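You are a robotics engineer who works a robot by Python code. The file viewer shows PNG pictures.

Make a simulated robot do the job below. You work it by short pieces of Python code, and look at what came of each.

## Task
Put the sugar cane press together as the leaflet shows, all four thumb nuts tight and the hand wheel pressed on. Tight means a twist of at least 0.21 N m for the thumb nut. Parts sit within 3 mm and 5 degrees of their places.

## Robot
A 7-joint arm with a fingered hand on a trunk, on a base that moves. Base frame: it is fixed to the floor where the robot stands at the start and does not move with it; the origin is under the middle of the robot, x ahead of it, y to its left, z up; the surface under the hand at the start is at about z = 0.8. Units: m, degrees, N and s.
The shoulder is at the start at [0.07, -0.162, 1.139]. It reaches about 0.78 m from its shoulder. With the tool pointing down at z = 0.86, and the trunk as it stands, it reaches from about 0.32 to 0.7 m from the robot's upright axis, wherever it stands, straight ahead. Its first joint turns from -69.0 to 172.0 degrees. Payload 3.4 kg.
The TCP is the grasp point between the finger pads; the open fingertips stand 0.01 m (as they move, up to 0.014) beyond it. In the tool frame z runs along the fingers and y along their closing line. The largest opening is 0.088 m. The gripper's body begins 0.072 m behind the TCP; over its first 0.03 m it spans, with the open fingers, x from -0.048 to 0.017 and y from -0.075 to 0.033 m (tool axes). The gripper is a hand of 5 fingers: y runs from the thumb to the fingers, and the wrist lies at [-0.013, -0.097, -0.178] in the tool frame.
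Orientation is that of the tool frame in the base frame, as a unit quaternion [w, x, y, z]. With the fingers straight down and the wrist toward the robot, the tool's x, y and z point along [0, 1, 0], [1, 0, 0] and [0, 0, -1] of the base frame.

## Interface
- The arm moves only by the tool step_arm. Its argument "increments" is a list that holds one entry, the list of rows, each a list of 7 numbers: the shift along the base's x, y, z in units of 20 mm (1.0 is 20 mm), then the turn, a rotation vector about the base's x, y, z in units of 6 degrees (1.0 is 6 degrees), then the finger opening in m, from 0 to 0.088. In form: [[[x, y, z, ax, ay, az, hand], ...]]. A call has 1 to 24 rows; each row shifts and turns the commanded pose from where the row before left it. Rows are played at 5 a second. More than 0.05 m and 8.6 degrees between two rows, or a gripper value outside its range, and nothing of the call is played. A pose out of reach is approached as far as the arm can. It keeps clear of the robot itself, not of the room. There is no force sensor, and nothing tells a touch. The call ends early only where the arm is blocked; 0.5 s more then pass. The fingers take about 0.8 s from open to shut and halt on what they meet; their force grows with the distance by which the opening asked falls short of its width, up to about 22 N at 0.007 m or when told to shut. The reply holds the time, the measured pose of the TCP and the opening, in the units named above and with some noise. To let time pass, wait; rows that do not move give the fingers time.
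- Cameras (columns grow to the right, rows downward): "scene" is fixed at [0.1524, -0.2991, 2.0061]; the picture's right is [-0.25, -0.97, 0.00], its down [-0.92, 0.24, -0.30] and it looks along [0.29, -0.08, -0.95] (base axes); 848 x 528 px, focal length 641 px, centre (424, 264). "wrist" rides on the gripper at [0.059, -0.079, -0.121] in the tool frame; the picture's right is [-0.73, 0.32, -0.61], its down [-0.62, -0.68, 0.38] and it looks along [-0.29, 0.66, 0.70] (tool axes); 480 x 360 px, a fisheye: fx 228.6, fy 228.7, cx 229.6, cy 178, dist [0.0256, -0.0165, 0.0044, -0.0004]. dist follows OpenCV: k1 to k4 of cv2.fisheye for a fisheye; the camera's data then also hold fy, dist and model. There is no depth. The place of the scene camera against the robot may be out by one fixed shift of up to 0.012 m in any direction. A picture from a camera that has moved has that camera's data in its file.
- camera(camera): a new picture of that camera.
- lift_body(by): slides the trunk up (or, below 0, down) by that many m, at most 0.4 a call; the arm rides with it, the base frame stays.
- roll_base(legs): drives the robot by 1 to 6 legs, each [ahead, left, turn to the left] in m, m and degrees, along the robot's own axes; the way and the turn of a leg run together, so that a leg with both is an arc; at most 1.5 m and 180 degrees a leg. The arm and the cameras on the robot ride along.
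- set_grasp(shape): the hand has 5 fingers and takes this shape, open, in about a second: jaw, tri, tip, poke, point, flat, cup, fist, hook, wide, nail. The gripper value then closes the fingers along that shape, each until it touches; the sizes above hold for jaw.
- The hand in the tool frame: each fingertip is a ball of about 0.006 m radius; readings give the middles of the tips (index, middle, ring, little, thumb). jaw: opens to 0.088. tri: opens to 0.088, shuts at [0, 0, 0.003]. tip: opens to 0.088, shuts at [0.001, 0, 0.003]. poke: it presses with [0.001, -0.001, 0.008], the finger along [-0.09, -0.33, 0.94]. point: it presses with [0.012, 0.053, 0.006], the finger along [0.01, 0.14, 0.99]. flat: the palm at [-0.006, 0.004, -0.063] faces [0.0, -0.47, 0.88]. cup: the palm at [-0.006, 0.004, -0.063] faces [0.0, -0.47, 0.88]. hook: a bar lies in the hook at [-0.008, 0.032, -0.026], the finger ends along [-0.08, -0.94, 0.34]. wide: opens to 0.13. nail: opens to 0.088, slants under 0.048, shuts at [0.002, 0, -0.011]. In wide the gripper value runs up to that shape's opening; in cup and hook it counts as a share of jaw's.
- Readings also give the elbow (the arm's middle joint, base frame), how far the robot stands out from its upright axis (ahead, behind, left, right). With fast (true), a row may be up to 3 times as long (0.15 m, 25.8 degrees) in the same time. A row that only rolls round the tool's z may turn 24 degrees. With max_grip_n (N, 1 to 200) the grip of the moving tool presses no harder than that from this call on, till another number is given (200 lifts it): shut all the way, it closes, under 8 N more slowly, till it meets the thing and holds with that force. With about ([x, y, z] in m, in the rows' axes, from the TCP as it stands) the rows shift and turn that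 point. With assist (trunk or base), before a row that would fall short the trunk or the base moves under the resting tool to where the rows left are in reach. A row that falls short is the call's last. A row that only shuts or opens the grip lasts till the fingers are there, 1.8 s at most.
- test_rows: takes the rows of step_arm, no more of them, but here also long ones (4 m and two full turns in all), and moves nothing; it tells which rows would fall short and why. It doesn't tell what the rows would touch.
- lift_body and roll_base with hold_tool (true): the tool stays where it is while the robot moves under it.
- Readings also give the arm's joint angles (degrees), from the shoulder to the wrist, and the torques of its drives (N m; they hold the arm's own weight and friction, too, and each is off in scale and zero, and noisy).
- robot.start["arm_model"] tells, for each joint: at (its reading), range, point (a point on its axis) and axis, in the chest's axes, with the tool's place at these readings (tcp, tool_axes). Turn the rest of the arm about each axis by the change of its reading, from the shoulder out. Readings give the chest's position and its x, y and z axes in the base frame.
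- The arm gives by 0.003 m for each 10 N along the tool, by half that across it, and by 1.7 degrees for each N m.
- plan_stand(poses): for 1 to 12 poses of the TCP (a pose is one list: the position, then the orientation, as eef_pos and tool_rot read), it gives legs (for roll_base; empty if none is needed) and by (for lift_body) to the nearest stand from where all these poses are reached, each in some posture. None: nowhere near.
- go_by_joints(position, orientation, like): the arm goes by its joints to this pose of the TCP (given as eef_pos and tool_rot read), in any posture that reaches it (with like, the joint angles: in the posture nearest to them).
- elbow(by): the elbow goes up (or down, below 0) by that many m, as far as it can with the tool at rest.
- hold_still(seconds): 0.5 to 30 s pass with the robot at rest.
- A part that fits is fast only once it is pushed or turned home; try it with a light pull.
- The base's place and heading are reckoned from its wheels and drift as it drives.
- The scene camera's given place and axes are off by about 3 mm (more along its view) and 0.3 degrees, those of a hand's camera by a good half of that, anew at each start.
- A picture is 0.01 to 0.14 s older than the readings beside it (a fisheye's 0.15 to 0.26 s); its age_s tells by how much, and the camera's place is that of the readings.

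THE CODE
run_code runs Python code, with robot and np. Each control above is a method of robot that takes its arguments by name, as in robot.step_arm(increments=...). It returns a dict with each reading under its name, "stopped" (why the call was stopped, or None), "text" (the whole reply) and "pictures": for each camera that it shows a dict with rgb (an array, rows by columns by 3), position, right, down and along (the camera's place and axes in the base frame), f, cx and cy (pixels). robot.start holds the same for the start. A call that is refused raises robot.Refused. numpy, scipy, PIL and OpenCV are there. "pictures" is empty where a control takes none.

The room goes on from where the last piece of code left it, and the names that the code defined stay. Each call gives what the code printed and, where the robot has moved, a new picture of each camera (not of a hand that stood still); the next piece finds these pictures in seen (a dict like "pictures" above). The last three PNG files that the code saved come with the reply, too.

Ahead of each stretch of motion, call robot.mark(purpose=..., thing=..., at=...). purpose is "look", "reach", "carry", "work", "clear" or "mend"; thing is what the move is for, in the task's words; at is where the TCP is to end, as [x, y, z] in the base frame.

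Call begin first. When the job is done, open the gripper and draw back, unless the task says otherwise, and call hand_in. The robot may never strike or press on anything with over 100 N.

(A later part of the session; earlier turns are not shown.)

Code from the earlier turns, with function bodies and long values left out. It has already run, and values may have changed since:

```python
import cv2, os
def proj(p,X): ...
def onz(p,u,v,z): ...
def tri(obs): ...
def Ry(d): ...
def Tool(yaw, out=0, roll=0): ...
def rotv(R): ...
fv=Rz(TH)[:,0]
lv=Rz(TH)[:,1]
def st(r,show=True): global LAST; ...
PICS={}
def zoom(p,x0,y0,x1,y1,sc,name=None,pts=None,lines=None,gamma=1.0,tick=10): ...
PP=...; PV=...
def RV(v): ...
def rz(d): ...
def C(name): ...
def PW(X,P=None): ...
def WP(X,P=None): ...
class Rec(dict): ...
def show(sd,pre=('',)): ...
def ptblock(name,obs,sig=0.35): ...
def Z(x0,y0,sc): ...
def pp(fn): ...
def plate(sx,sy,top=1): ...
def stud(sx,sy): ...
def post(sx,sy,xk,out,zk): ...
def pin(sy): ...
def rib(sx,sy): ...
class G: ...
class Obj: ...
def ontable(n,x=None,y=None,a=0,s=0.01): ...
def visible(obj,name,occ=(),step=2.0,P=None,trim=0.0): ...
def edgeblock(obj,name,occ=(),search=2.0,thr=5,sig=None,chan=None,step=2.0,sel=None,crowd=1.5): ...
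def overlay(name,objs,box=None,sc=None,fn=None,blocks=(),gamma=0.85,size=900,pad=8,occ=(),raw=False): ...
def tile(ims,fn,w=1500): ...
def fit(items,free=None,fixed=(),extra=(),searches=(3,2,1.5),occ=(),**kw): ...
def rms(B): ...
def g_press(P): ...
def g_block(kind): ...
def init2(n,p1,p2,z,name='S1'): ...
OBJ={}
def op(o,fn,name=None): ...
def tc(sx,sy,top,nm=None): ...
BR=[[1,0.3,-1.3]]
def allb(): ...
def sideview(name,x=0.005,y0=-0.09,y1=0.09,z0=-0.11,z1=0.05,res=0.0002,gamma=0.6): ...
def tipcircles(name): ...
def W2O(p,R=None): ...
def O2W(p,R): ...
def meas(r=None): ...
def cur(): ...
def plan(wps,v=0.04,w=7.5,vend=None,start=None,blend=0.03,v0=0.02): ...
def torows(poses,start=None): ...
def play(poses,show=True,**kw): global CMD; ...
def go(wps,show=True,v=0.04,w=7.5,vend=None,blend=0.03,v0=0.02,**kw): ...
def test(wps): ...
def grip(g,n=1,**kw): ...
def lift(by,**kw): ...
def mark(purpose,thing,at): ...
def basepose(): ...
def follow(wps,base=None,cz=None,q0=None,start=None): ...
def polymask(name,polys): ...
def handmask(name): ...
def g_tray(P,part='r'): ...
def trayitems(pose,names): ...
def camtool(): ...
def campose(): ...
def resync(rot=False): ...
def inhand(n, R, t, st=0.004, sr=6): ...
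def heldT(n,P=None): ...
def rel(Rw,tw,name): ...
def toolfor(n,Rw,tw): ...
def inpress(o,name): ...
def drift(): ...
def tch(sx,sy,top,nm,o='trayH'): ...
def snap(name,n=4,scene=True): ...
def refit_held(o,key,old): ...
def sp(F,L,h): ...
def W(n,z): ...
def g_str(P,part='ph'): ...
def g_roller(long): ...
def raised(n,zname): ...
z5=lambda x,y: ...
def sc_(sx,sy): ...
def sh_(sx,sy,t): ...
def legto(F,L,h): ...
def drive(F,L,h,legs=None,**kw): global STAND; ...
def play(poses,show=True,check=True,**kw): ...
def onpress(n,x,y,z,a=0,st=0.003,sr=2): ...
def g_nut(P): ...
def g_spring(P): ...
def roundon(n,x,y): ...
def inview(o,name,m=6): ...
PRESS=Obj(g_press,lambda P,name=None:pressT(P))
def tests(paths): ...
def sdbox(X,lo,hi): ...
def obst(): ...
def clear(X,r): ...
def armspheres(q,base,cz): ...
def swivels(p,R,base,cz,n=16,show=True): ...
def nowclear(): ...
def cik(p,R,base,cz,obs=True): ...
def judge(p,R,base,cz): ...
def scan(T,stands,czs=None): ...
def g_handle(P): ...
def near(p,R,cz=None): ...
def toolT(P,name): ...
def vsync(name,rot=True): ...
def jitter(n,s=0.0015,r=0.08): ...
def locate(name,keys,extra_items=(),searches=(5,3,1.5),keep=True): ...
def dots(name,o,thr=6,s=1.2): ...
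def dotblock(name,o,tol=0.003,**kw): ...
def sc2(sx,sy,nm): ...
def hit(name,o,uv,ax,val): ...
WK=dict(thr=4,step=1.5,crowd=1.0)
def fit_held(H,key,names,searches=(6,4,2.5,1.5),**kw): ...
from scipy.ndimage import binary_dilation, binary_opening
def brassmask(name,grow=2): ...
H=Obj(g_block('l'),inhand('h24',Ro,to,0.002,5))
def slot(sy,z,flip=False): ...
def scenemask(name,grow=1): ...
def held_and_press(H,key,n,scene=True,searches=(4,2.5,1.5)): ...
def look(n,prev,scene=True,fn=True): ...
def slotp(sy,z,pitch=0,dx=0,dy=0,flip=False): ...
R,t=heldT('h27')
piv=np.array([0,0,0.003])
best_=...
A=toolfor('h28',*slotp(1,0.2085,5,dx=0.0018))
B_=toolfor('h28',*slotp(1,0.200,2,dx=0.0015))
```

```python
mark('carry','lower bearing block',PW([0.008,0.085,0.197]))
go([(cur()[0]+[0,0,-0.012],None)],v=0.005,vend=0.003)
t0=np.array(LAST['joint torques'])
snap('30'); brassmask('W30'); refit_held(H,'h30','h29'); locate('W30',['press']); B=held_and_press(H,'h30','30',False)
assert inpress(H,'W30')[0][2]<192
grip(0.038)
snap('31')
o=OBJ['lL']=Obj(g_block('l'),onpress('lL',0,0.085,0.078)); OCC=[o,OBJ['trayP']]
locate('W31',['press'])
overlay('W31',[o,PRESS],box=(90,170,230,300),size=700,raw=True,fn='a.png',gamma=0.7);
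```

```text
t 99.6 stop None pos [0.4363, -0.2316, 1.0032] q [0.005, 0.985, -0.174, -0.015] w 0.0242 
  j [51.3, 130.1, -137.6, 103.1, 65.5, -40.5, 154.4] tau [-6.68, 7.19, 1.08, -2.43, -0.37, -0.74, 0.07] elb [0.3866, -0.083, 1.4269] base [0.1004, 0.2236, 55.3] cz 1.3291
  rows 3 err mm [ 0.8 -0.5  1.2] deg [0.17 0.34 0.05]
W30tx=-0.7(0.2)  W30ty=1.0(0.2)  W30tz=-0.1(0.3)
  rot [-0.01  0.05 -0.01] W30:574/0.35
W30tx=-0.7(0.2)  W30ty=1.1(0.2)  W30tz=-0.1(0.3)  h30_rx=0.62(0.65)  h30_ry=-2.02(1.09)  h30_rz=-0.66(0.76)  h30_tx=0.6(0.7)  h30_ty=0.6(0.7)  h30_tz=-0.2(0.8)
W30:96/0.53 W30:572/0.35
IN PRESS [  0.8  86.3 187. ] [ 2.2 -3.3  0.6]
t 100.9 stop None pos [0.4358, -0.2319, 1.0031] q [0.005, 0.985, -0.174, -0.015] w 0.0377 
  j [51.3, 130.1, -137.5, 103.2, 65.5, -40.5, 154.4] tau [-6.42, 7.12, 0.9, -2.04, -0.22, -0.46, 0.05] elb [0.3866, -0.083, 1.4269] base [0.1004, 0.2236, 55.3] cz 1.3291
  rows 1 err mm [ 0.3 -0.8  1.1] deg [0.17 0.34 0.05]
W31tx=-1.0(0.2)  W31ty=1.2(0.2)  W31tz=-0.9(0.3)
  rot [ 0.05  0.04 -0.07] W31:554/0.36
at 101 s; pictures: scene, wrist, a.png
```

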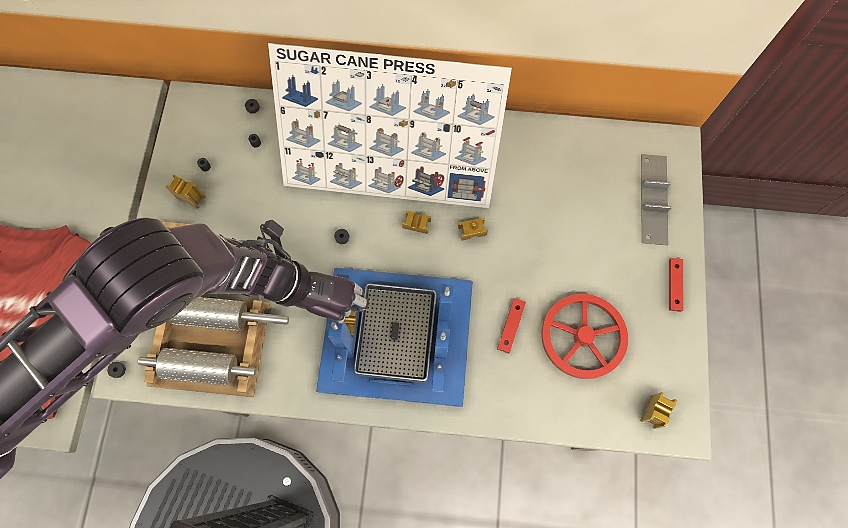

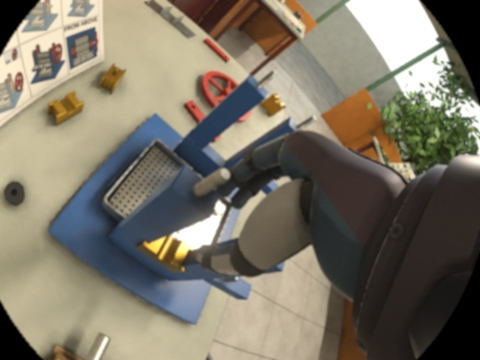

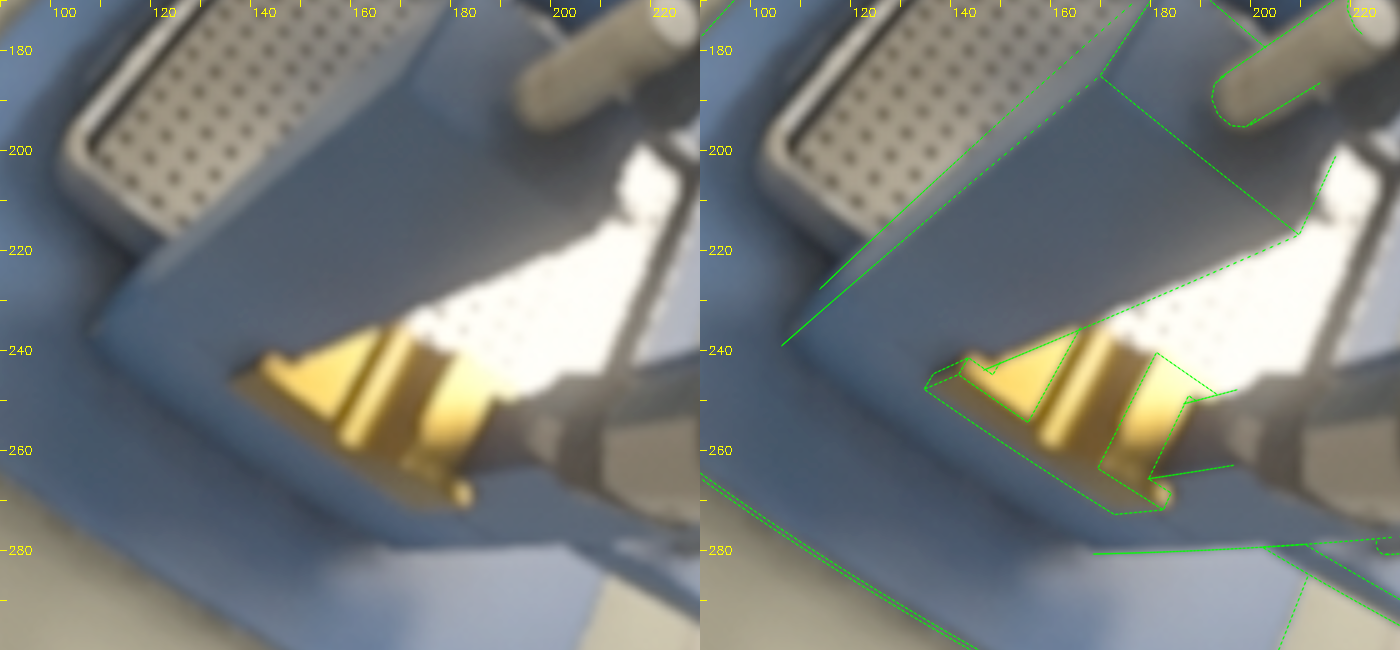

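```python
def judge(p,R,base,cz):
    r=cik(p,R,base,cz)
    if r is None: return None
    q,m,cl,E=r; ok=(q[:,2]<30)&(q[:,1]>0)&(m>0)
    if not ok.any(): return None
    good=ok&(m>=m[ok].max()*0.55)
    return int(m[ok].max()),int(cl[good].min()),int(cl[good].max())
T=dict(lA=(W('lA',0.014),Tool(-28.5)),insRm=(PW([0,-0.085,0.2]),Tool(-110)),r1=([0.424,0.053,0.85],Tool(-20)),r1in=(PW([0,0,0.1]),Tool(-20)),mL=(W('mL',0.045),Tool(-41.4)),insLm=(PW([0,0.085,0.2]),Tool(-110)))
scan(T,[(0.017,0.247,55)]+[(0.015,L,h) for L in(0.08,0.14,0.2) for h in(15,30,45)])
```

```text
(0.017, 0.247, 55) lA:-- | insRm:m25 c56/56 z1.25 | r1:m21 c127/127 z1.45 | r1in:m10 c15/15 z1.35 | mL:m29 c122/122 z1.05 | insLm:m27 c56/56 z1.20
(0.015, 0.08, 15) lA:m27 c10/40 z1.30 | insRm:m17 c56/56 z1.25 | r1:m23 c127/127 z1.45 | r1in:m26 c15/15 z1.30 | mL:m13 c119/122 z1.05 | insLm:m4 c56/56 z1.20
(0.015, 0.08, 30) lA:m29 c18/40 z1.30 | insRm:m18 c56/56 z1.25 | r1:m26 c127/127 z1.45 | r1in:m21 c15/15 z1.25 | mL:m22 c122/122 z1.20 | insLm:m7 c56/56 z1.35
(0.015, 0.08, 45) lA:m46 c30/41 z1.15 | insRm:m30 c56/56 z1.30 | r1:m26 c127/127 z1.45 | r1in:m19 c15/15 z1.15 | mL:m28 c122/122 z1.25 | insLm:m13 c56/56 z1.35
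(0.015, 0.14, 15) lA:m49 c8/29 z1.20 | insRm:m23 c56/56 z1.25 | r1:m29 c127/127 z1.45 | r1in:m27 c15/15 z1.25 | mL:m23 c122/122 z1.20 | insLm:m9 c56/56 z1.20
(0.015, 0.14, 30) lA:m32 c30/39 z1.15 | insRm:m24 c56/56 z1.30 | r1:m29 c127/127 z1.45 | r1in:m19 c15/15 z1.15 | mL:m28 c122/122 z1.25 | insLm:m12 c56/56 z1.20
(0.015, 0.14, 45) lA:m45 c6/6 z1.15 | insRm:m25 c56/56 z1.20 | r1:m28 c127/127 z1.45 | r1in:m25 c15/15 z1.45 | mL:m27 c122/122 z1.25 | insLm:m11 c56/56 z1.25
(0.015, 0.2, 15) lA:m47 c18/27 z1.05 | insRm:m25 c56/56 z1.25 | r1:m28 c127/127 z1.40 | r1in:m29 c15/15 z1.25 | mL:m27 c122/122 z1.25 | insLm:m13 c56/56 z1.20
(0.015, 0.2, 30) lA:m38 c-10/9 z1.05 | insRm:m28 c56/56 z1.30 | r1:m28 c127/127 z1.40 | r1in:m26 c15/15 z1.45 | mL:m26 c122/122 z1.25 | insLm:m14 c56/56 z1.25
(0.015, 0.2, 45) lA:m24 c-45/-31 z1.00 | insRm:m27 c56/56 z1.20 | r1:m27 c127/127 z1.45 | r1in:m29 c15/15 z1.45 | mL:m28 c122/122 z1.05 | insLm:m25 c56/56 z1.30
at 101 s; pictures: none, as the robot has not moved
```

```python
p,R=cur()
mark('clear','lower bearing block',p+[0,0,0.075])
go([(p+[0,0,0.075],R,0.046)],v0=0.008,vend=0.02)
Rb,tb=OBJ['lA'].pose(PV); yb=PV['lA_a']-90; GR=Tool(yb,0,-6); Gp=tb+[0,0,0.013]+Tool(yb)@[0.004,0,0]
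mark('reach','lower bearing block',Gp)
drive(0.015,0.09,40,hold_tool=True)
for cz in(1.15,1.2,1.25,1.3,1.33):
    print(cz,judge(Gp,GR,basepose(),cz),judge(Gp+[0,0,0.05],GR,basepose(),cz))
swivels(Gp,GR,basepose(),1.28);
tests([[(Gp+[-0.05,0.02,0.24],GR),(Gp+[0,0,0.14],GR)]])
```

```text
t 102.4 stop None pos [0.4383, -0.2332, 1.0757] q [0.005, 0.985, -0.174, -0.015] w 0.0446 
  j [38.7, 138.4, -126.6, 108.3, 75.2, -39.7, 143.6] tau [-6.03, 8.58, 1.17, -2.21, -0.25, -0.36, 0.01] elb [0.3723, -0.0603, 1.4871] base [0.1004, 0.2236, 55.3] cz 1.3324
  rows 4 err mm [ 2.8 -2.1 -1.3] deg [0.17 0.34 0.05]
t 106.3 stop None pos [0.4343, -0.2334, 1.0753] q [0.005, 0.984, -0.178, -0.014] w 0.0446 
  j [28.0, 121.1, -75.4, 128.7, 78.3, -77.5, 168.1] tau [0.39, 9.21, 3.03, -0.5, -0.18, -0.51, 0.0] elb [0.3363, -0.2503, 1.4548] base [0.0431, 0.0789, 39.6] cz 1.3315
resync mm [-1.1 -2.2 -1.4] deg [ 0.15  0.22 -0.37]
base F,L [0.012 0.09  0.   ] 39.3
1.15 (44, 30, 42) (36, 7, 60)
1.2 (25, 33, 37) (44, 60, 62)
1.25 (43, 30, 36) (25, 61, 63)
1.3 (22, 9, 18) (43, 46, 60)
1.33 None (35, 41, 56)
    [ -4  75 -70  37 164  -3 -18] elb [ 0.384 -0.224  1.175] margin 0 clear 27
    [ -6  75 -66  37 149  -3  -5] elb [ 0.382 -0.225  1.174] margin 15 clear 28
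    [-12  74 -56  37 123  -5  15] elb [ 0.377 -0.228  1.172] margin 34 clear 28
    [-20  72 -37  37 100  -8  28] elb [ 0.368 -0.233  1.167] margin 34 clear 29
    [-26  67 -12  37  81 -15  29] elb [ 0.351 -0.237  1.154] margin 34 clear 29
    [-27  63   1  37  72 -19  25] elb [ 0.342 -0.237  1.143] margin 34 clear 28
    [-23  55  25  37  55 -28  14] elb [ 0.329 -0.228  1.117] margin 34 clear 22
    [-15  48  48  37  38 -35   1] elb [ 0.328 -0.207  1.091] margin 34 clear -7
    [ -4  43  70  37  21 -41 -14] elb [ 0.34  -0.182  1.074] margin 34 clear -38
    [  8  42  92  37   3 -43 -30] elb [ 0.363 -0.158  1.072] margin 34 clear -35
    [ 20  44 114  37 -15 -42 -45] elb [ 0.39  -0.143  1.084] margin 33 clear -41
    [ 30  49 136  37 -32 -37 -60] elb [ 0.413 -0.141  1.108] margin 11 clear -25
15 every row is in reach
at 106 s; pictures: scene, wrist
```

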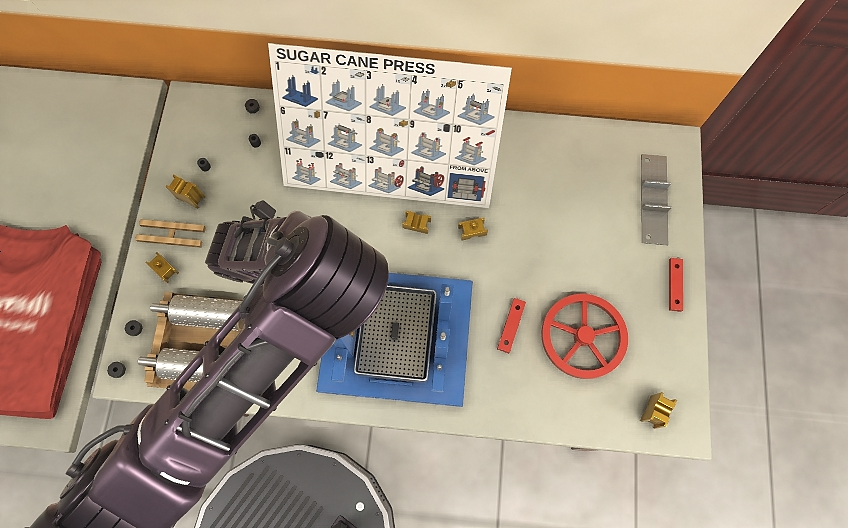

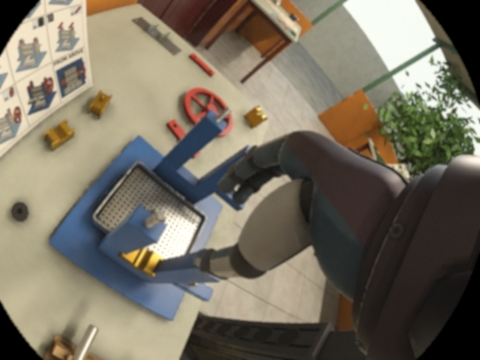

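```python
snap('32'); locate('W32',['press','nA','lA','tA','mR'],[(OBJ['lL'],'W32',WK)],searches=(8,5,3,1.5))
vsync('W32')
go([(Gp+[-0.06,0.025,0.245],GR,0.048),(Gp+[0,0,0.15],GR,0.048)]); print(nowclear(),near(Gp+[0,0,0.05],GR,1.23),near(Gp,GR,1.23))
assert near(Gp+[0,0,0.05],GR,1.23)[2].min()>25
lift(-0.1); print(nowclear())
snap('33'); OCC=[]
locate('W33',['nA','sB','nB','press'],[(OBJ['lA'],'W33',WK),(OBJ['tA'],'W33',WK)],searches=(6,4,2.5,1.5))
R,t=toolT(PV,'W33'); print('tool-goal',((t-Gp)*1e3).round(1))
overlay('W33',[OBJ['lA']],size=400,raw=True,fn='a.png');
```

```text
W32tx=-0.1(1.5)  W32ty=-0.0(1.5)  W32tz=0.8(0.3)  st5a=-0.26(0.09)  st5x=-2.4(1.5)  st5y=0.7(1.6)
  rot [ 0.02  0.07 -0.02] W32:481/0.48 W32:82/0.34 W32:122/0.79 W32:75/1.04 W32:93/1.09 W32:63/0.49
vsync mm [0.  0.  0.7] deg [ 0.03 -0.07  0.  ]
t 110.3 stop None pos [0.6128, -0.3976, 0.9656] q [0.027, 0.858, 0.511, -0.042] w 0.0465 
  j [30.8, 99.0, -105.6, 66.6, 28.6, -5.3, 119.5] tau [0.81, 12.7, 1.57, -3.12, -0.21, -0.33, 0.04] elb [0.3855, -0.2478, 1.3453] base [0.0431, 0.0789, 39.6] cz 1.3306
  rows 15 err mm [-0.9 -0.3  0.9] deg [ 0.15 -0.3   0.11]
106 (array([  34.,   98., -108.,   63.,   56.,   -4.,   91.]), 39, array([62., 63., 63.]), array([ 0.38 , -0.249,  1.237])) (array([-24.,  87., -54.,  53.,   7.,  -2., 143.]), 28, array([31., 35., 38.]), array([ 0.39 , -0.237,  1.188]))
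t 112.1 stop None pos [0.6104, -0.3976, 0.8646] q [0.028, 0.858, 0.511, -0.042] w 0.0465 
  j [28.1, 99.2, -103.8, 67.0, 22.5, -5.1, 126.4] tau [0.86, 12.7, 1.34, -3.39, -0.2, -0.3, 0.08] elb [0.3867, -0.2497, 1.2431] base [0.0431, 0.0789, 39.6] cz 1.2295
  cmd-meas mm [-3.3 -0.3 -0.1]
62
W33tx=0.7(0.3)  W33ty=0.2(0.3)  W33tz=-0.4(0.2)
  rot [-0.06 -0.01  0.02] W33:44/0.51 W33:75/1.26 W33:152/0.69 W33:79/0.57
tool-goal [-2.5 -1.4 50. ]
at 112 s; pictures: scene, wrist, a.png
```

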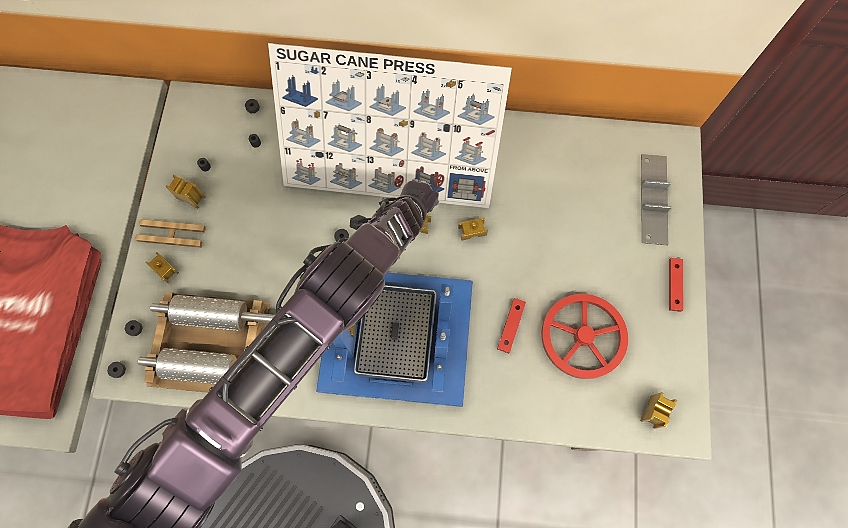

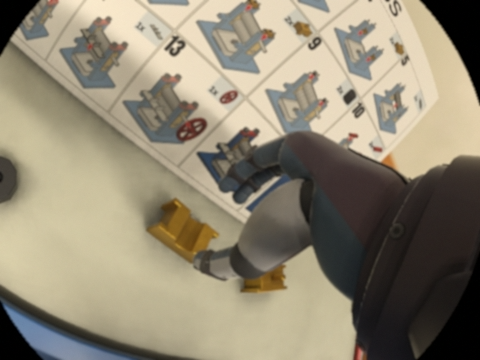

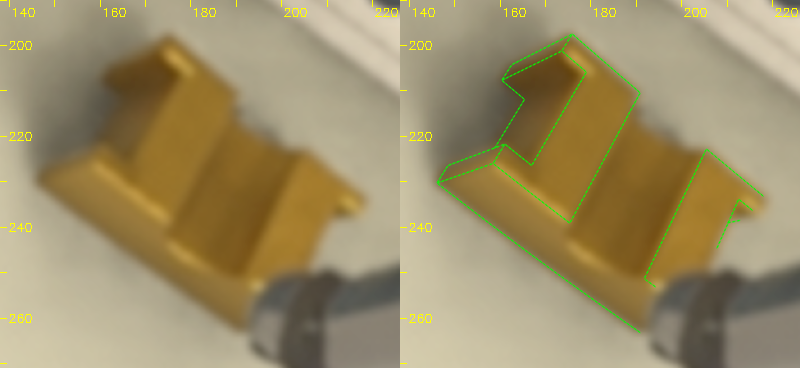

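```python
def vsync(name,gain=0.5):
    R,t=toolT(PV,name); p,R=W2O(t,R); d=p-CMD[0]; rv=rotv(R@CMD[1].T); print('vsync mm',(d*1e3).round(1),'deg',np.degrees(rv).round(2)); CMD[0]=CMD[0]+gain*d; CMD[1]=RV(rv*gain)@CMD[1]
def pickblock(key,kind,n0,Gp,GR,others,goal,thing,rise=0.03,cmdw=0.021):
    global H
    a,b_=str(n0),str(n0+1)
    go([(Gp+[0,0,0.028],GR,0.046),(Gp,GR,0.046)],v=0.02,vend=0.008,blend=0.01); print('clear',nowclear())
    snap(a,scene=False)
    locate('W'+a,others,[(OBJ[key],'W'+a,WK)],searches=(5,3,1.5))
    R,t=toolT(PV,'W'+a); print('tool-goal',((t-Gp)*1e3).round(1))
    Rb,tb=OBJ[key].pose(PV); Ro,to=rel(Rb,tb,'W'+a); print(to)
    assert np.abs(t-Gp).max()<0.0045
    vsync('W'+a)
    grip(cmdw); print(LAST['fingertips']); assert LAST['gripper_width']>cmdw+0.0015
    mark('carry',thing,goal)
    go([(cur()[0]+[0,0,rise],None)],v=0.014,v0=0.005)
    snap(b_,scene=False); brassmask('W'+b_); to[1]=0
    H=Obj(g_block(kind),inhand('h'+b_,Ro,to,0.002,5)); B=fit_held(H,'h'+b_,['W'+b_])
    return overlay('W'+b_,[H],size=450,box=(150,160,260,275),gamma=0.6,blocks=B)
vsync('W33')
im=pickblock('lA','l',34,Gp,GR,['nA'],PW([0,-0.085,0.2]),'lower bearing block')
# leaflet plane
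LP=dict(BL=(283.3,185.4),BR=(489,207.6),TR=(511.3,68),TL=(268,43))
c=C('S1'); bl=onz(c,*LP['BL'],0.802); br=onz(c,*LP['BR'],0.802)
tl=tri([(c,LP['TL']),(C('W8'),(240.5,38.5))])[0]; print(bl,br,tl)
def leaf(name,u0,u1,v0,v1,res=0.00025):
    e1=(br-bl)/np.linalg.norm(br-bl); e2=(tl-bl)-((tl-bl)@e1)*e1; e2/=np.linalg.norm(e2)
    V,U=np.meshgrid(np.arange(v1,v0,-res),np.arange(u0,u1,res),indexing='ij'); uv=proj(C(name),bl+U[...,None]*e1+V[...,None]*e2).astype(np.float32)
    return cv2.remap(PICS[name]['rgb'],uv[...,0],uv[...,1],cv2.INTER_CUBIC)
tile([leaf('W33',0.07,0.34,0,0.17),im],'a.png',1600)
```

```text
vsync mm [-2.5 -1.4 -0. ] deg [-0.2  -0.3   0.17]
t 115.9 stop None pos [0.6116, -0.3985, 0.8147] q [0.027, 0.858, 0.511, -0.042] w 0.0463 
  j [68.3, 96.1, -140.0, 61.6, 37.1, -6.0, 107.4] tau [-0.07, 6.12, 2.32, -2.73, -0.02, -0.3, -0.05] elb [0.3816, -0.2532, 1.191] base [0.0431, 0.0789, 39.6] cz 1.2084
  rows 4 err mm [-2.1 -1.2  0. ] deg [ 0.15 -0.3   0.11]
clear 40
W34tx=0.8(0.2)  W34ty=-1.0(0.2)  W34tz=-1.5(0.3)
  rot [-0.02 -0.01 -0.01] W34:22/0.46 W34:97/1.16
tool-goal [-0.9 -0.9 -0.5]
[-0.0015  0.0003  0.0127]
vsync mm [-0.9 -0.9 -0.5] deg [-0.06 -0.22  0.3 ]
t 117.7 stop None pos [0.6124, -0.3964, 0.8143] q [0.027, 0.858, 0.511, -0.042] w 0.0246 
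  j [67.5, 96.3, -138.8, 62.0, 37.5, -6.3, 106.8] tau [-0.13, 6.75, 2.27, -3.33, -0.09, -0.31, -0.05] elb [0.3828, -0.2521, 1.1956] base [0.0431, 0.0789, 39.6] cz 1.2084
  rows 1 err mm [-0.9  1.4 -0.1] deg [ 0.18 -0.2  -0.04]
[[0.0073, 0.0183, 0.0031], [-0.007, 0.0188, 0.0035], [-0.0214, -0.0049, -0.0541], [-0.0308, -0.0051, -0.0584], [-0.0015, -0.0186, 0.002]]
t 119.6 stop None pos [0.6113, -0.3977, 0.8451] q [0.027, 0.858, 0.511, -0.042] w 0.0243 
  j [48.4, 100.9, -116.9, 67.3, 50.7, -8.1, 91.7] tau [0.34, 11.1, 2.62, -3.31, -0.17, -0.15, 0.05] elb [0.3728, -0.2568, 1.2186] base [0.0431, 0.0789, 39.6] cz 1.2084
  rows 3 err mm [-2.   0.1  0.7] deg [ 0.18 -0.2  -0.04]
h35_rx=3.32(0.61)  h35_ry=-3.41(0.93)  h35_rz=0.14(0.68)  h35_tx=1.8(0.4)  h35_ty=1.3(0.6)  h35_tz=-0.1(1.0)
W35:127/0.40
[ 0.7565 -0.1598  0.802 ] [ 0.6036 -0.5533  0.802 ] [ 0.8974 -0.217   1.0618]
at 120 s; pictures: scene, wrist, a.png
```

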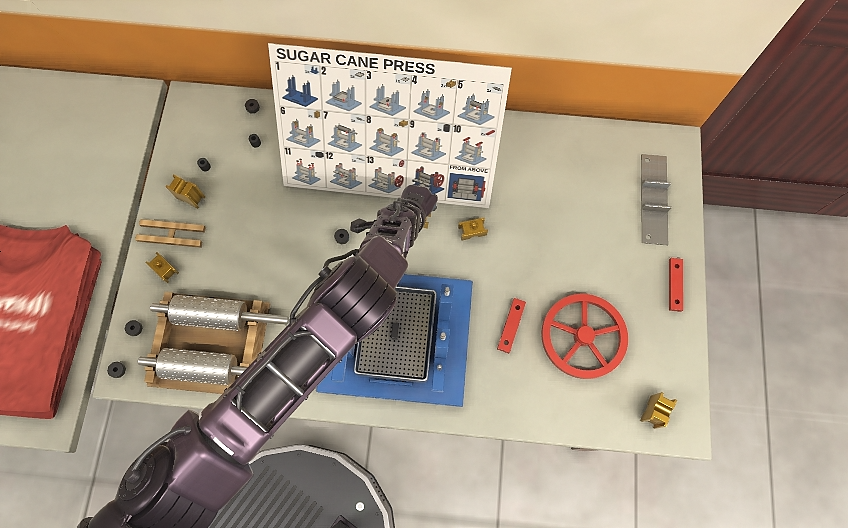

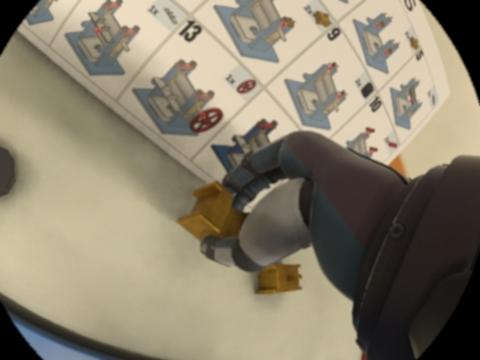

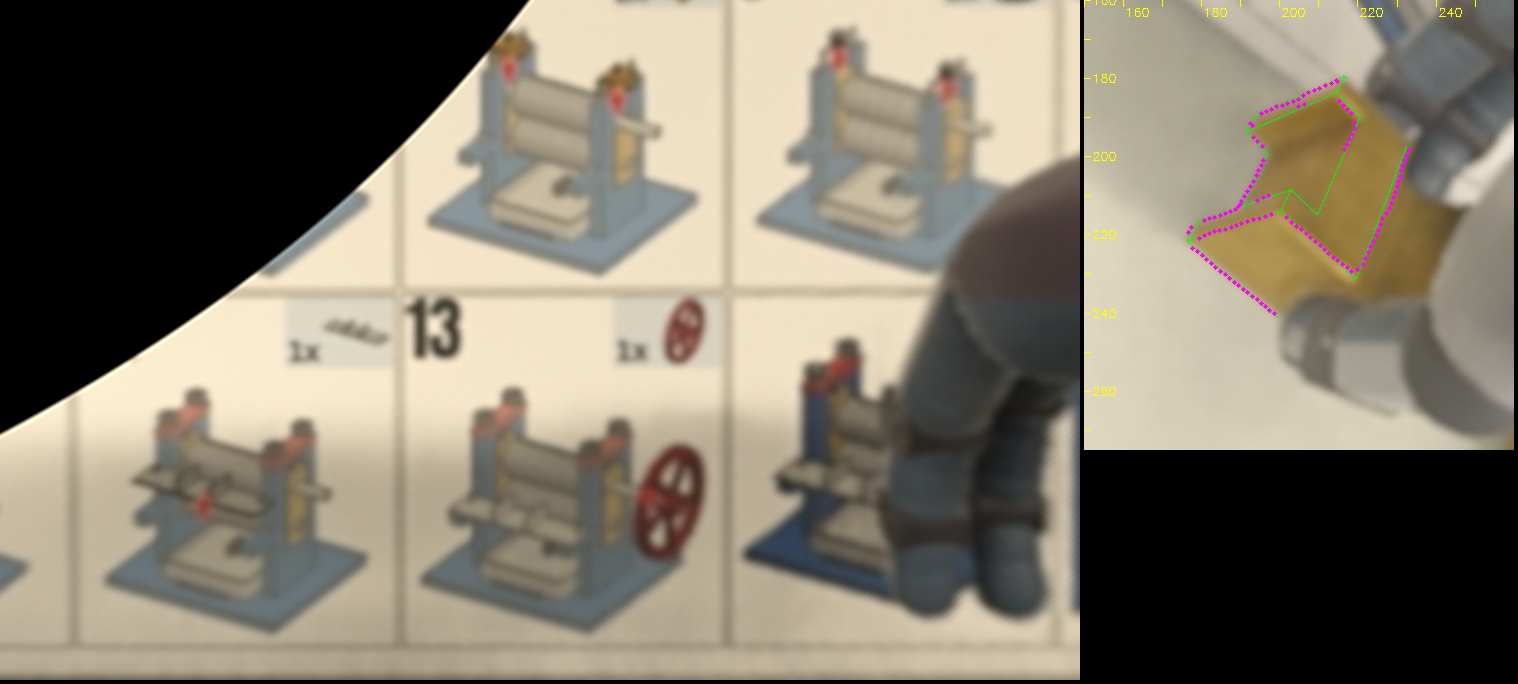

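```python
p1,R1=toolfor('h35',*slotp(-1,0.247,5,dx=-0.001,flip=False)); print(R1.round(2))
if R1[:,1]@lv>0: FLIP=True; p1,R1=toolfor('h35',*slotp(-1,0.247,5,dx=-0.001,flip=True))
else: FLIP=False
p2,R2=toolfor('h35',*slotp(-1,0.219,6,dx=-0.001,flip=FLIP))
print(FLIP,[judge(p1,R1,basepose(),cz) for cz in(1.28,1.33,1.38)])
lift(0.12)
p,R=cur(); mid=p+(p1-p)*0.45; mid[2]=p1[2]+0.005; Rm=RV(rotv(R1@R.T)*0.6)@R
go([(mid,Rm),(p1+[0,0,0.004],R1),(p2,R2)],v=0.03,vend=0.005,blend=0.012); print(nowclear())
OCC=[H,OBJ['trayP']]
look('36','35');
```

```text
[[ 0.91 -0.34 -0.25]
 [-0.34 -0.94  0.03]
 [-0.25  0.06 -0.97]]
False [(16, 109, 109), (24, 109, 109), (33, 109, 109)]
t 121.6 stop None pos [0.6119, -0.3966, 0.9649] q [0.027, 0.858, 0.511, -0.042] w 0.0226 
  j [45.4, 101.0, -114.5, 68.0, 48.1, -8.0, 95.0] tau [-0.22, 11.87, 2.73, -3.29, -0.17, -0.26, -0.02] elb [0.3748, -0.2572, 1.3416] base [0.0431, 0.0789, 39.6] cz 1.3255
  cmd-meas mm [-1.4  1.2  0.5]
t 125.6 stop None pos [0.3704, -0.3878, 1.033] q [0.004, 0.976, -0.171, -0.136] w 0.0223 
  j [42.3, 122.1, -108.2, 103.9, 78.5, -64.6, 133.6] tau [-3.24, 9.44, 2.54, -2.05, -0.39, -0.7, 0.03] elb [0.2989, -0.2786, 1.4286] base [0.0431, 0.0789, 39.6] cz 1.3305
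  rows 14 err mm [-3.   0.8  0. ] deg [ 0.33 -0.17 -0.12]
89
W36tx=-0.6(0.3)  W36ty=1.1(0.3)  W36tz=1.2(0.4)
  rot [ 0.    0.09 -0.04] W36:505/0.39
W36tx=-0.7(0.3)  W36ty=0.9(0.3)  W36tz=1.1(0.4)  h36_rx=-1.63(0.55)  h36_ry=-4.01(0.63)  h36_rz=-0.01(0.47)  h36_tx=1.4(0.3)  h36_ty=0.1(0.5)  h36_tz=-1.5(0.6)
W36:135/0.44 W36:504/0.37 S36:4/1.33
IN PRESS [ -3.1 -84.  217.3] [-1.2  1.8 -0. ]
at 126 s; pictures: scene, wrist, a.png
```

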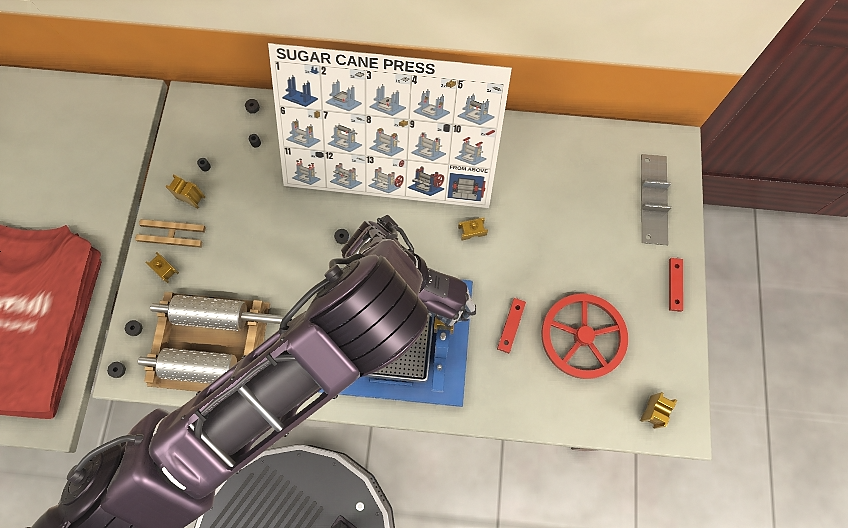

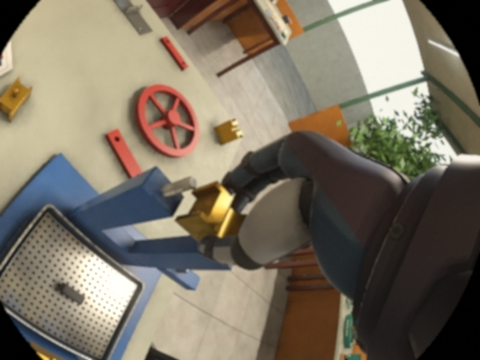

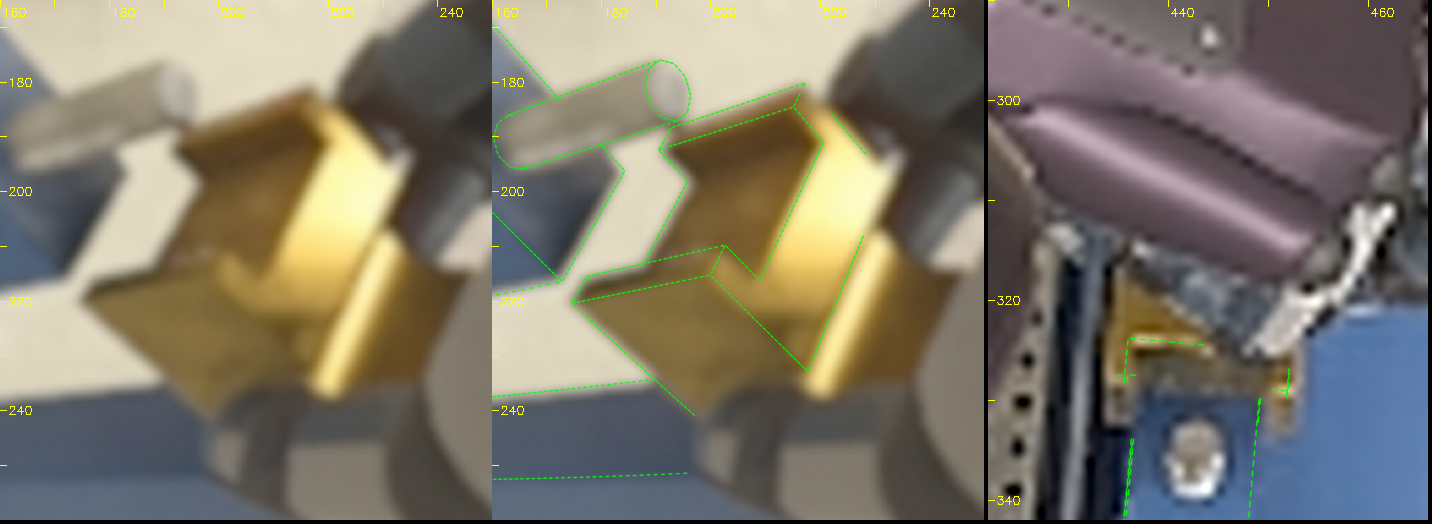

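```python
def scenemask(name,grow=1):
    im=PICS[name]['rgb'].astype(float); r,g,b_=im[...,0],im[...,1],im[...,2]; s=im.sum(2)+20
    brass=(r-b_)/s>0.12; blue=((b_-r)/s>0.075)|((s<150)&(b_>r+6)); tab=(g-b_>12)&(g>135)&(r-g<22)
    PICS[name]['mask']=binary_dilation(binary_opening(~(brass|blue|tab),np.ones((3,3))),iterations=grow)
scenemask('S36'); B=held_and_press(H,'h36','36')
vsync('W36')
def insert(key,sy,flip=False,zend=0.199,dy=0.0,sg=-1):
    A0=toolfor(key,*slotp(sy,0.213,6*sg,dx=-0.0013*sg,dy=dy,flip=flip)); A=toolfor(key,*slotp(sy,0.2072,6*sg,dx=-0.0013*sg,dy=dy,flip=flip))
    B_=toolfor(key,*slotp(sy,0.2064,6*sg,dx=0.0016*sg,dy=dy,flip=flip)); C_=toolfor(key,*slotp(sy,zend,1.5*sg,dx=0.001*sg,dy=dy,flip=flip))
    ps=[]; s=tuple(CMD)
    for wp,v in((A0,0.006),(A,0.003),(B_,0.003),(C_,0.003)):
        ps+=plan([wp],v=v,w=4,vend=v,start=s); s=ps[-1]
    return play(ps)
insert('h36',-1)
look('37','36');
```

```text
W36tx=-0.9(0.3)  W36ty=0.8(0.3)  W36tz=0.9(0.4)  h36_rx=-1.90(0.52)  h36_ry=-4.15(0.63)  h36_rz=0.24(0.38)  h36_tx=0.9(0.3)  h36_ty=-0.9(0.3)  h36_tz=-2.5(0.5)
W36:139/0.60 W36:502/0.38 S36:25/0.51
IN PRESS [ -3.8 -85.1 216.1] [-1.5  1.7  0.2]
vsync mm [-3.1  1.8 -0.2] deg [ 0.32 -0.31 -0.12]
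t 127.5 stop None pos [0.3738, -0.3894, 1.0178] q [-0.002, 0.979, -0.173, -0.107] w 0.024 
  j [43.5, 121.1, -111.3, 103.8, 76.0, -60.2, 137.7] tau [-3.84, 9.55, 2.1, -2.03, -0.25, -0.85, -0.06] elb [0.2997, -0.2795, 1.421] base [0.0431, 0.0789, 39.6] cz 1.3287
  rows 8 err mm [ 1.7 -1.6  2.1] deg [-0.23  0.22 -0.05]
W37tx=-1.3(0.3)  W37ty=-0.4(0.3)  W37tz=-2.3(0.5)
  rot [-0.06  0.04 -0.16] W37:466/0.91
W37tx=-1.3(0.3)  W37ty=-0.6(0.3)  W37tz=-2.8(0.5)  h37_rx=0.69(0.53)  h37_ry=-2.55(0.67)  h37_rz=0.65(0.40)  h37_tx=1.5(0.3)  h37_ty=0.6(0.3)  h37_tz=1.6(0.4)
W37:123/0.58 W37:468/0.83 S37:41/0.31
IN PRESS [  1.1 -84.6 199.4] [ 0.4 -4.   0.6]
at 128 s; pictures: scene, wrist, a.png
```

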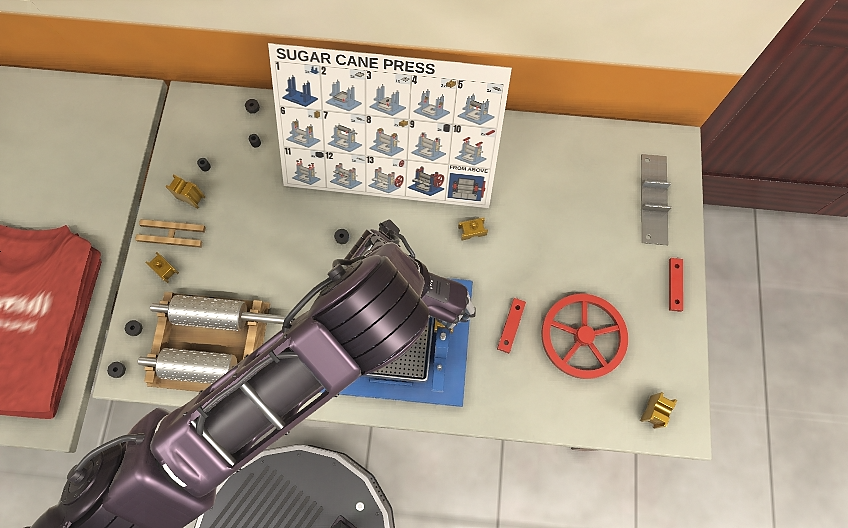

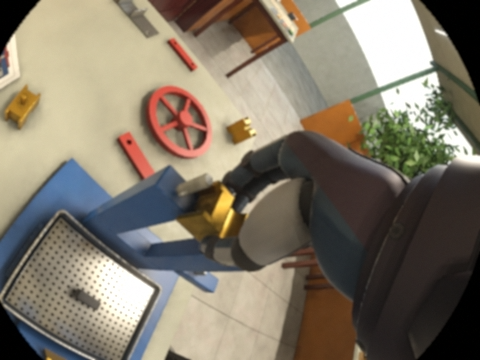

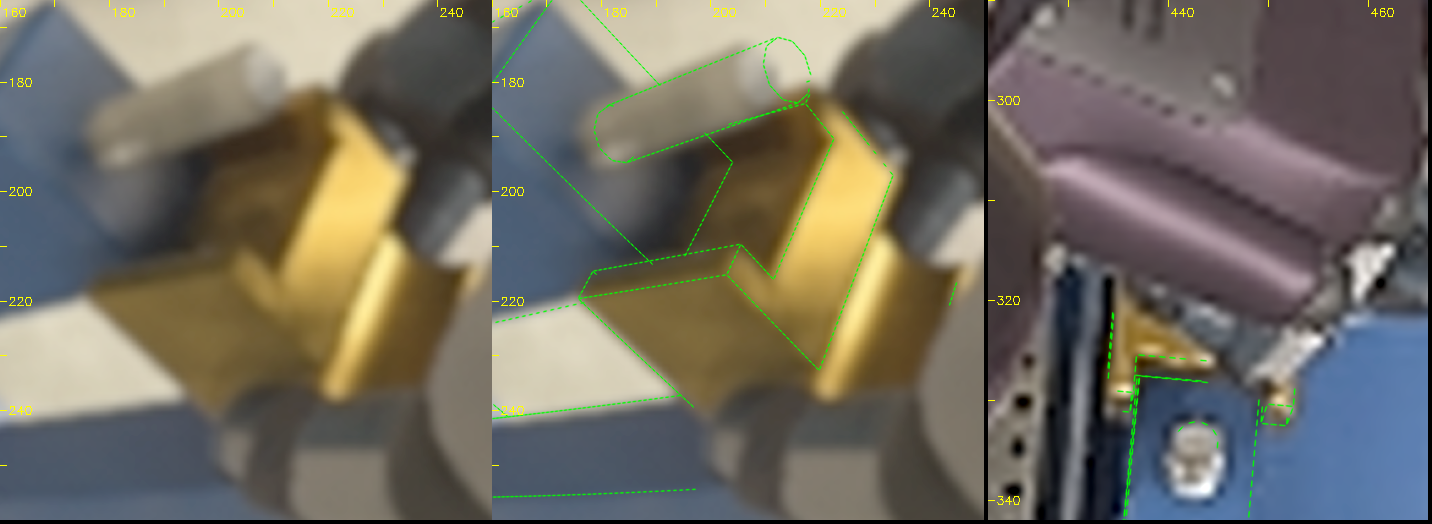

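```python
def relocate(n):
    for k in'xyz': PV['W'+n+'t'+k]=0; PV['W'+n+'r'+k]=0
    return locate('W'+n,['press'],searches=(2.5,2,1.5))
relocate('37'); print(inpress(H,'W37'))
go([(cur()[0]+[0,0,-0.012]-0.0007*fv,None)],v=0.005,vend=0.003)
snap('38'); brassmask('W38'); refit_held(H,'h38','h37'); relocate('38'); B=held_and_press(H,'h38','38',False,searches=(2.5,1.5))
assert inpress(H,'W38')[0][2]<196
grip(0.038)
snap('39')
o=OBJ['lR']=Obj(g_block('l'),onpress('lR',0,-0.085,0.078)); OCC=[o,OBJ['trayP']]
relocate('39')
overlay('W39',[o,PRESS],box=(90,160,230,290),size=600,raw=True,fn='a.png',gamma=0.7);
```

```text
W37tx=-1.2(0.3)  W37ty=-0.4(0.3)  W37tz=-3.0(0.5)
  rot [-0.08  0.02 -0.15] W37:466/0.84
(array([  1.1, -84.5, 199.3]), array([ 0.4, -4. ,  0.6]))
t 128.5 stop None pos [0.3733, -0.3883, 1.0043] q [-0.002, 0.979, -0.173, -0.106] w 0.0242 
  j [43.9, 119.2, -113.2, 102.8, 75.3, -58.7, 139.2] tau [-3.26, 9.41, 1.0, -0.84, -0.02, -0.92, -0.01] elb [0.3087, -0.2786, 1.4138] base [0.0431, 0.0789, 39.6] cz 1.3288
  rows 3 err mm [ 1.8 -0.8  0.6] deg [-0.25  0.1  -0.05]
W38tx=0.8(0.3)  W38ty=1.8(0.3)  W38tz=1.4(0.3)
  rot [-0.05  0.12 -0.1 ] W38:515/0.47
W38tx=0.8(0.3)  W38ty=1.8(0.3)  W38tz=1.4(0.3)  h38_rx=0.74(0.62)  h38_ry=1.78(0.76)  h38_rz=-1.69(0.64)  h38_tx=-0.4(0.6)  h38_ty=0.8(0.6)  h38_tz=-0.2(0.6)
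W38:118/0.33 W38:510/0.45
IN PRESS [  1.  -82.9 190.7] [ 1.2 -2.4 -1. ]
t 129.8 stop None pos [0.3726, -0.3883, 1.0054] q [-0.001, 0.979, -0.174, -0.106] w 0.0378 
  j [44.0, 119.1, -113.3, 102.6, 75.4, -58.7, 139.1] tau [-2.65, 9.05, 2.03, -1.81, -0.24, -0.48, 0.01] elb [0.3087, -0.2786, 1.4138] base [0.0431, 0.0789, 39.6] cz 1.3291
  rows 1 err mm [ 1.1 -0.8  1.7] deg [-0.37  0.12 -0.15]
W39tx=0.8(0.3)  W39ty=-0.2(0.3)  W39tz=-1.1(0.3)
  rot [-0.05  0.05 -0.05] W39:461/0.44
at 130 s; pictures: scene, wrist, a.png
```

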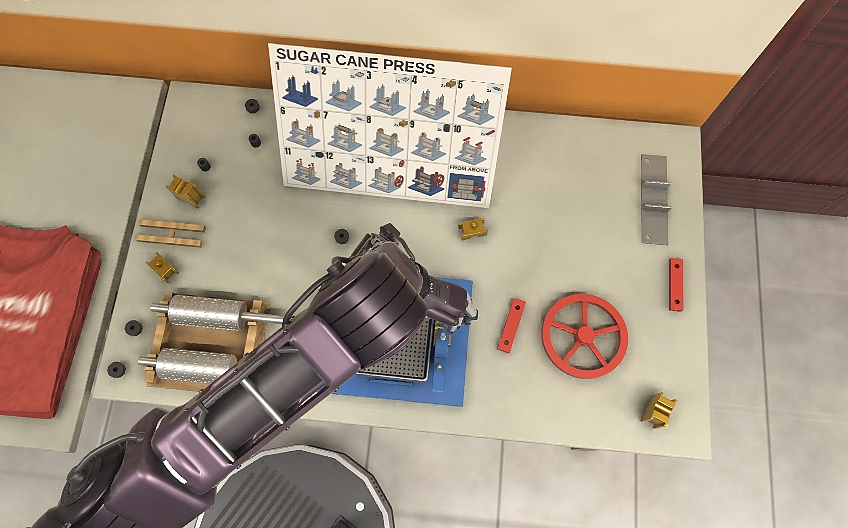

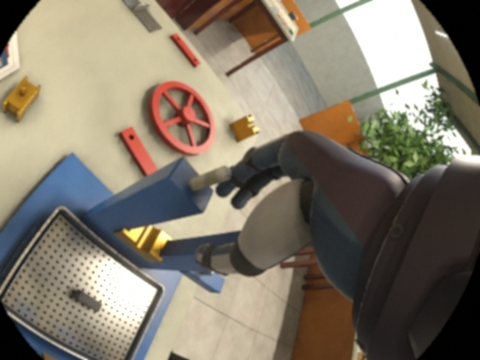

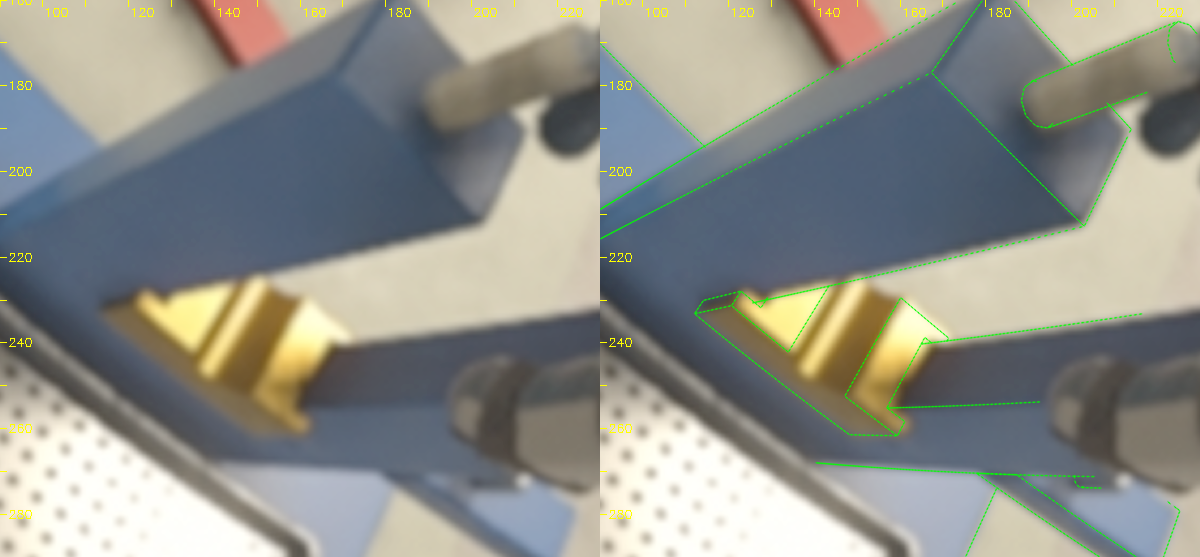

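```python
PV['ro_ra']=0.008; PP['ro_ra']=(0.008,0.0003); PV['ro_z']=0.044; PV['ro_l']=0.067
tile([zoom(W10,0,30,160,210,4.5),zoom(W9,90,210,240,360,5)],'a.png',1600)
def sideview2(name,x,**kw):
    return sideview(name,x,y0=-0.06,y1=0.07,z0=-0.08,z1=0.03,res=0.00025,**kw)
tile([sideview2('W9',0.0),sideview2('S36',-0.034),sideview2('S37',-0.034)],'b.png',1700)
```

```text
at 130 s; pictures: a.png, b.png
```

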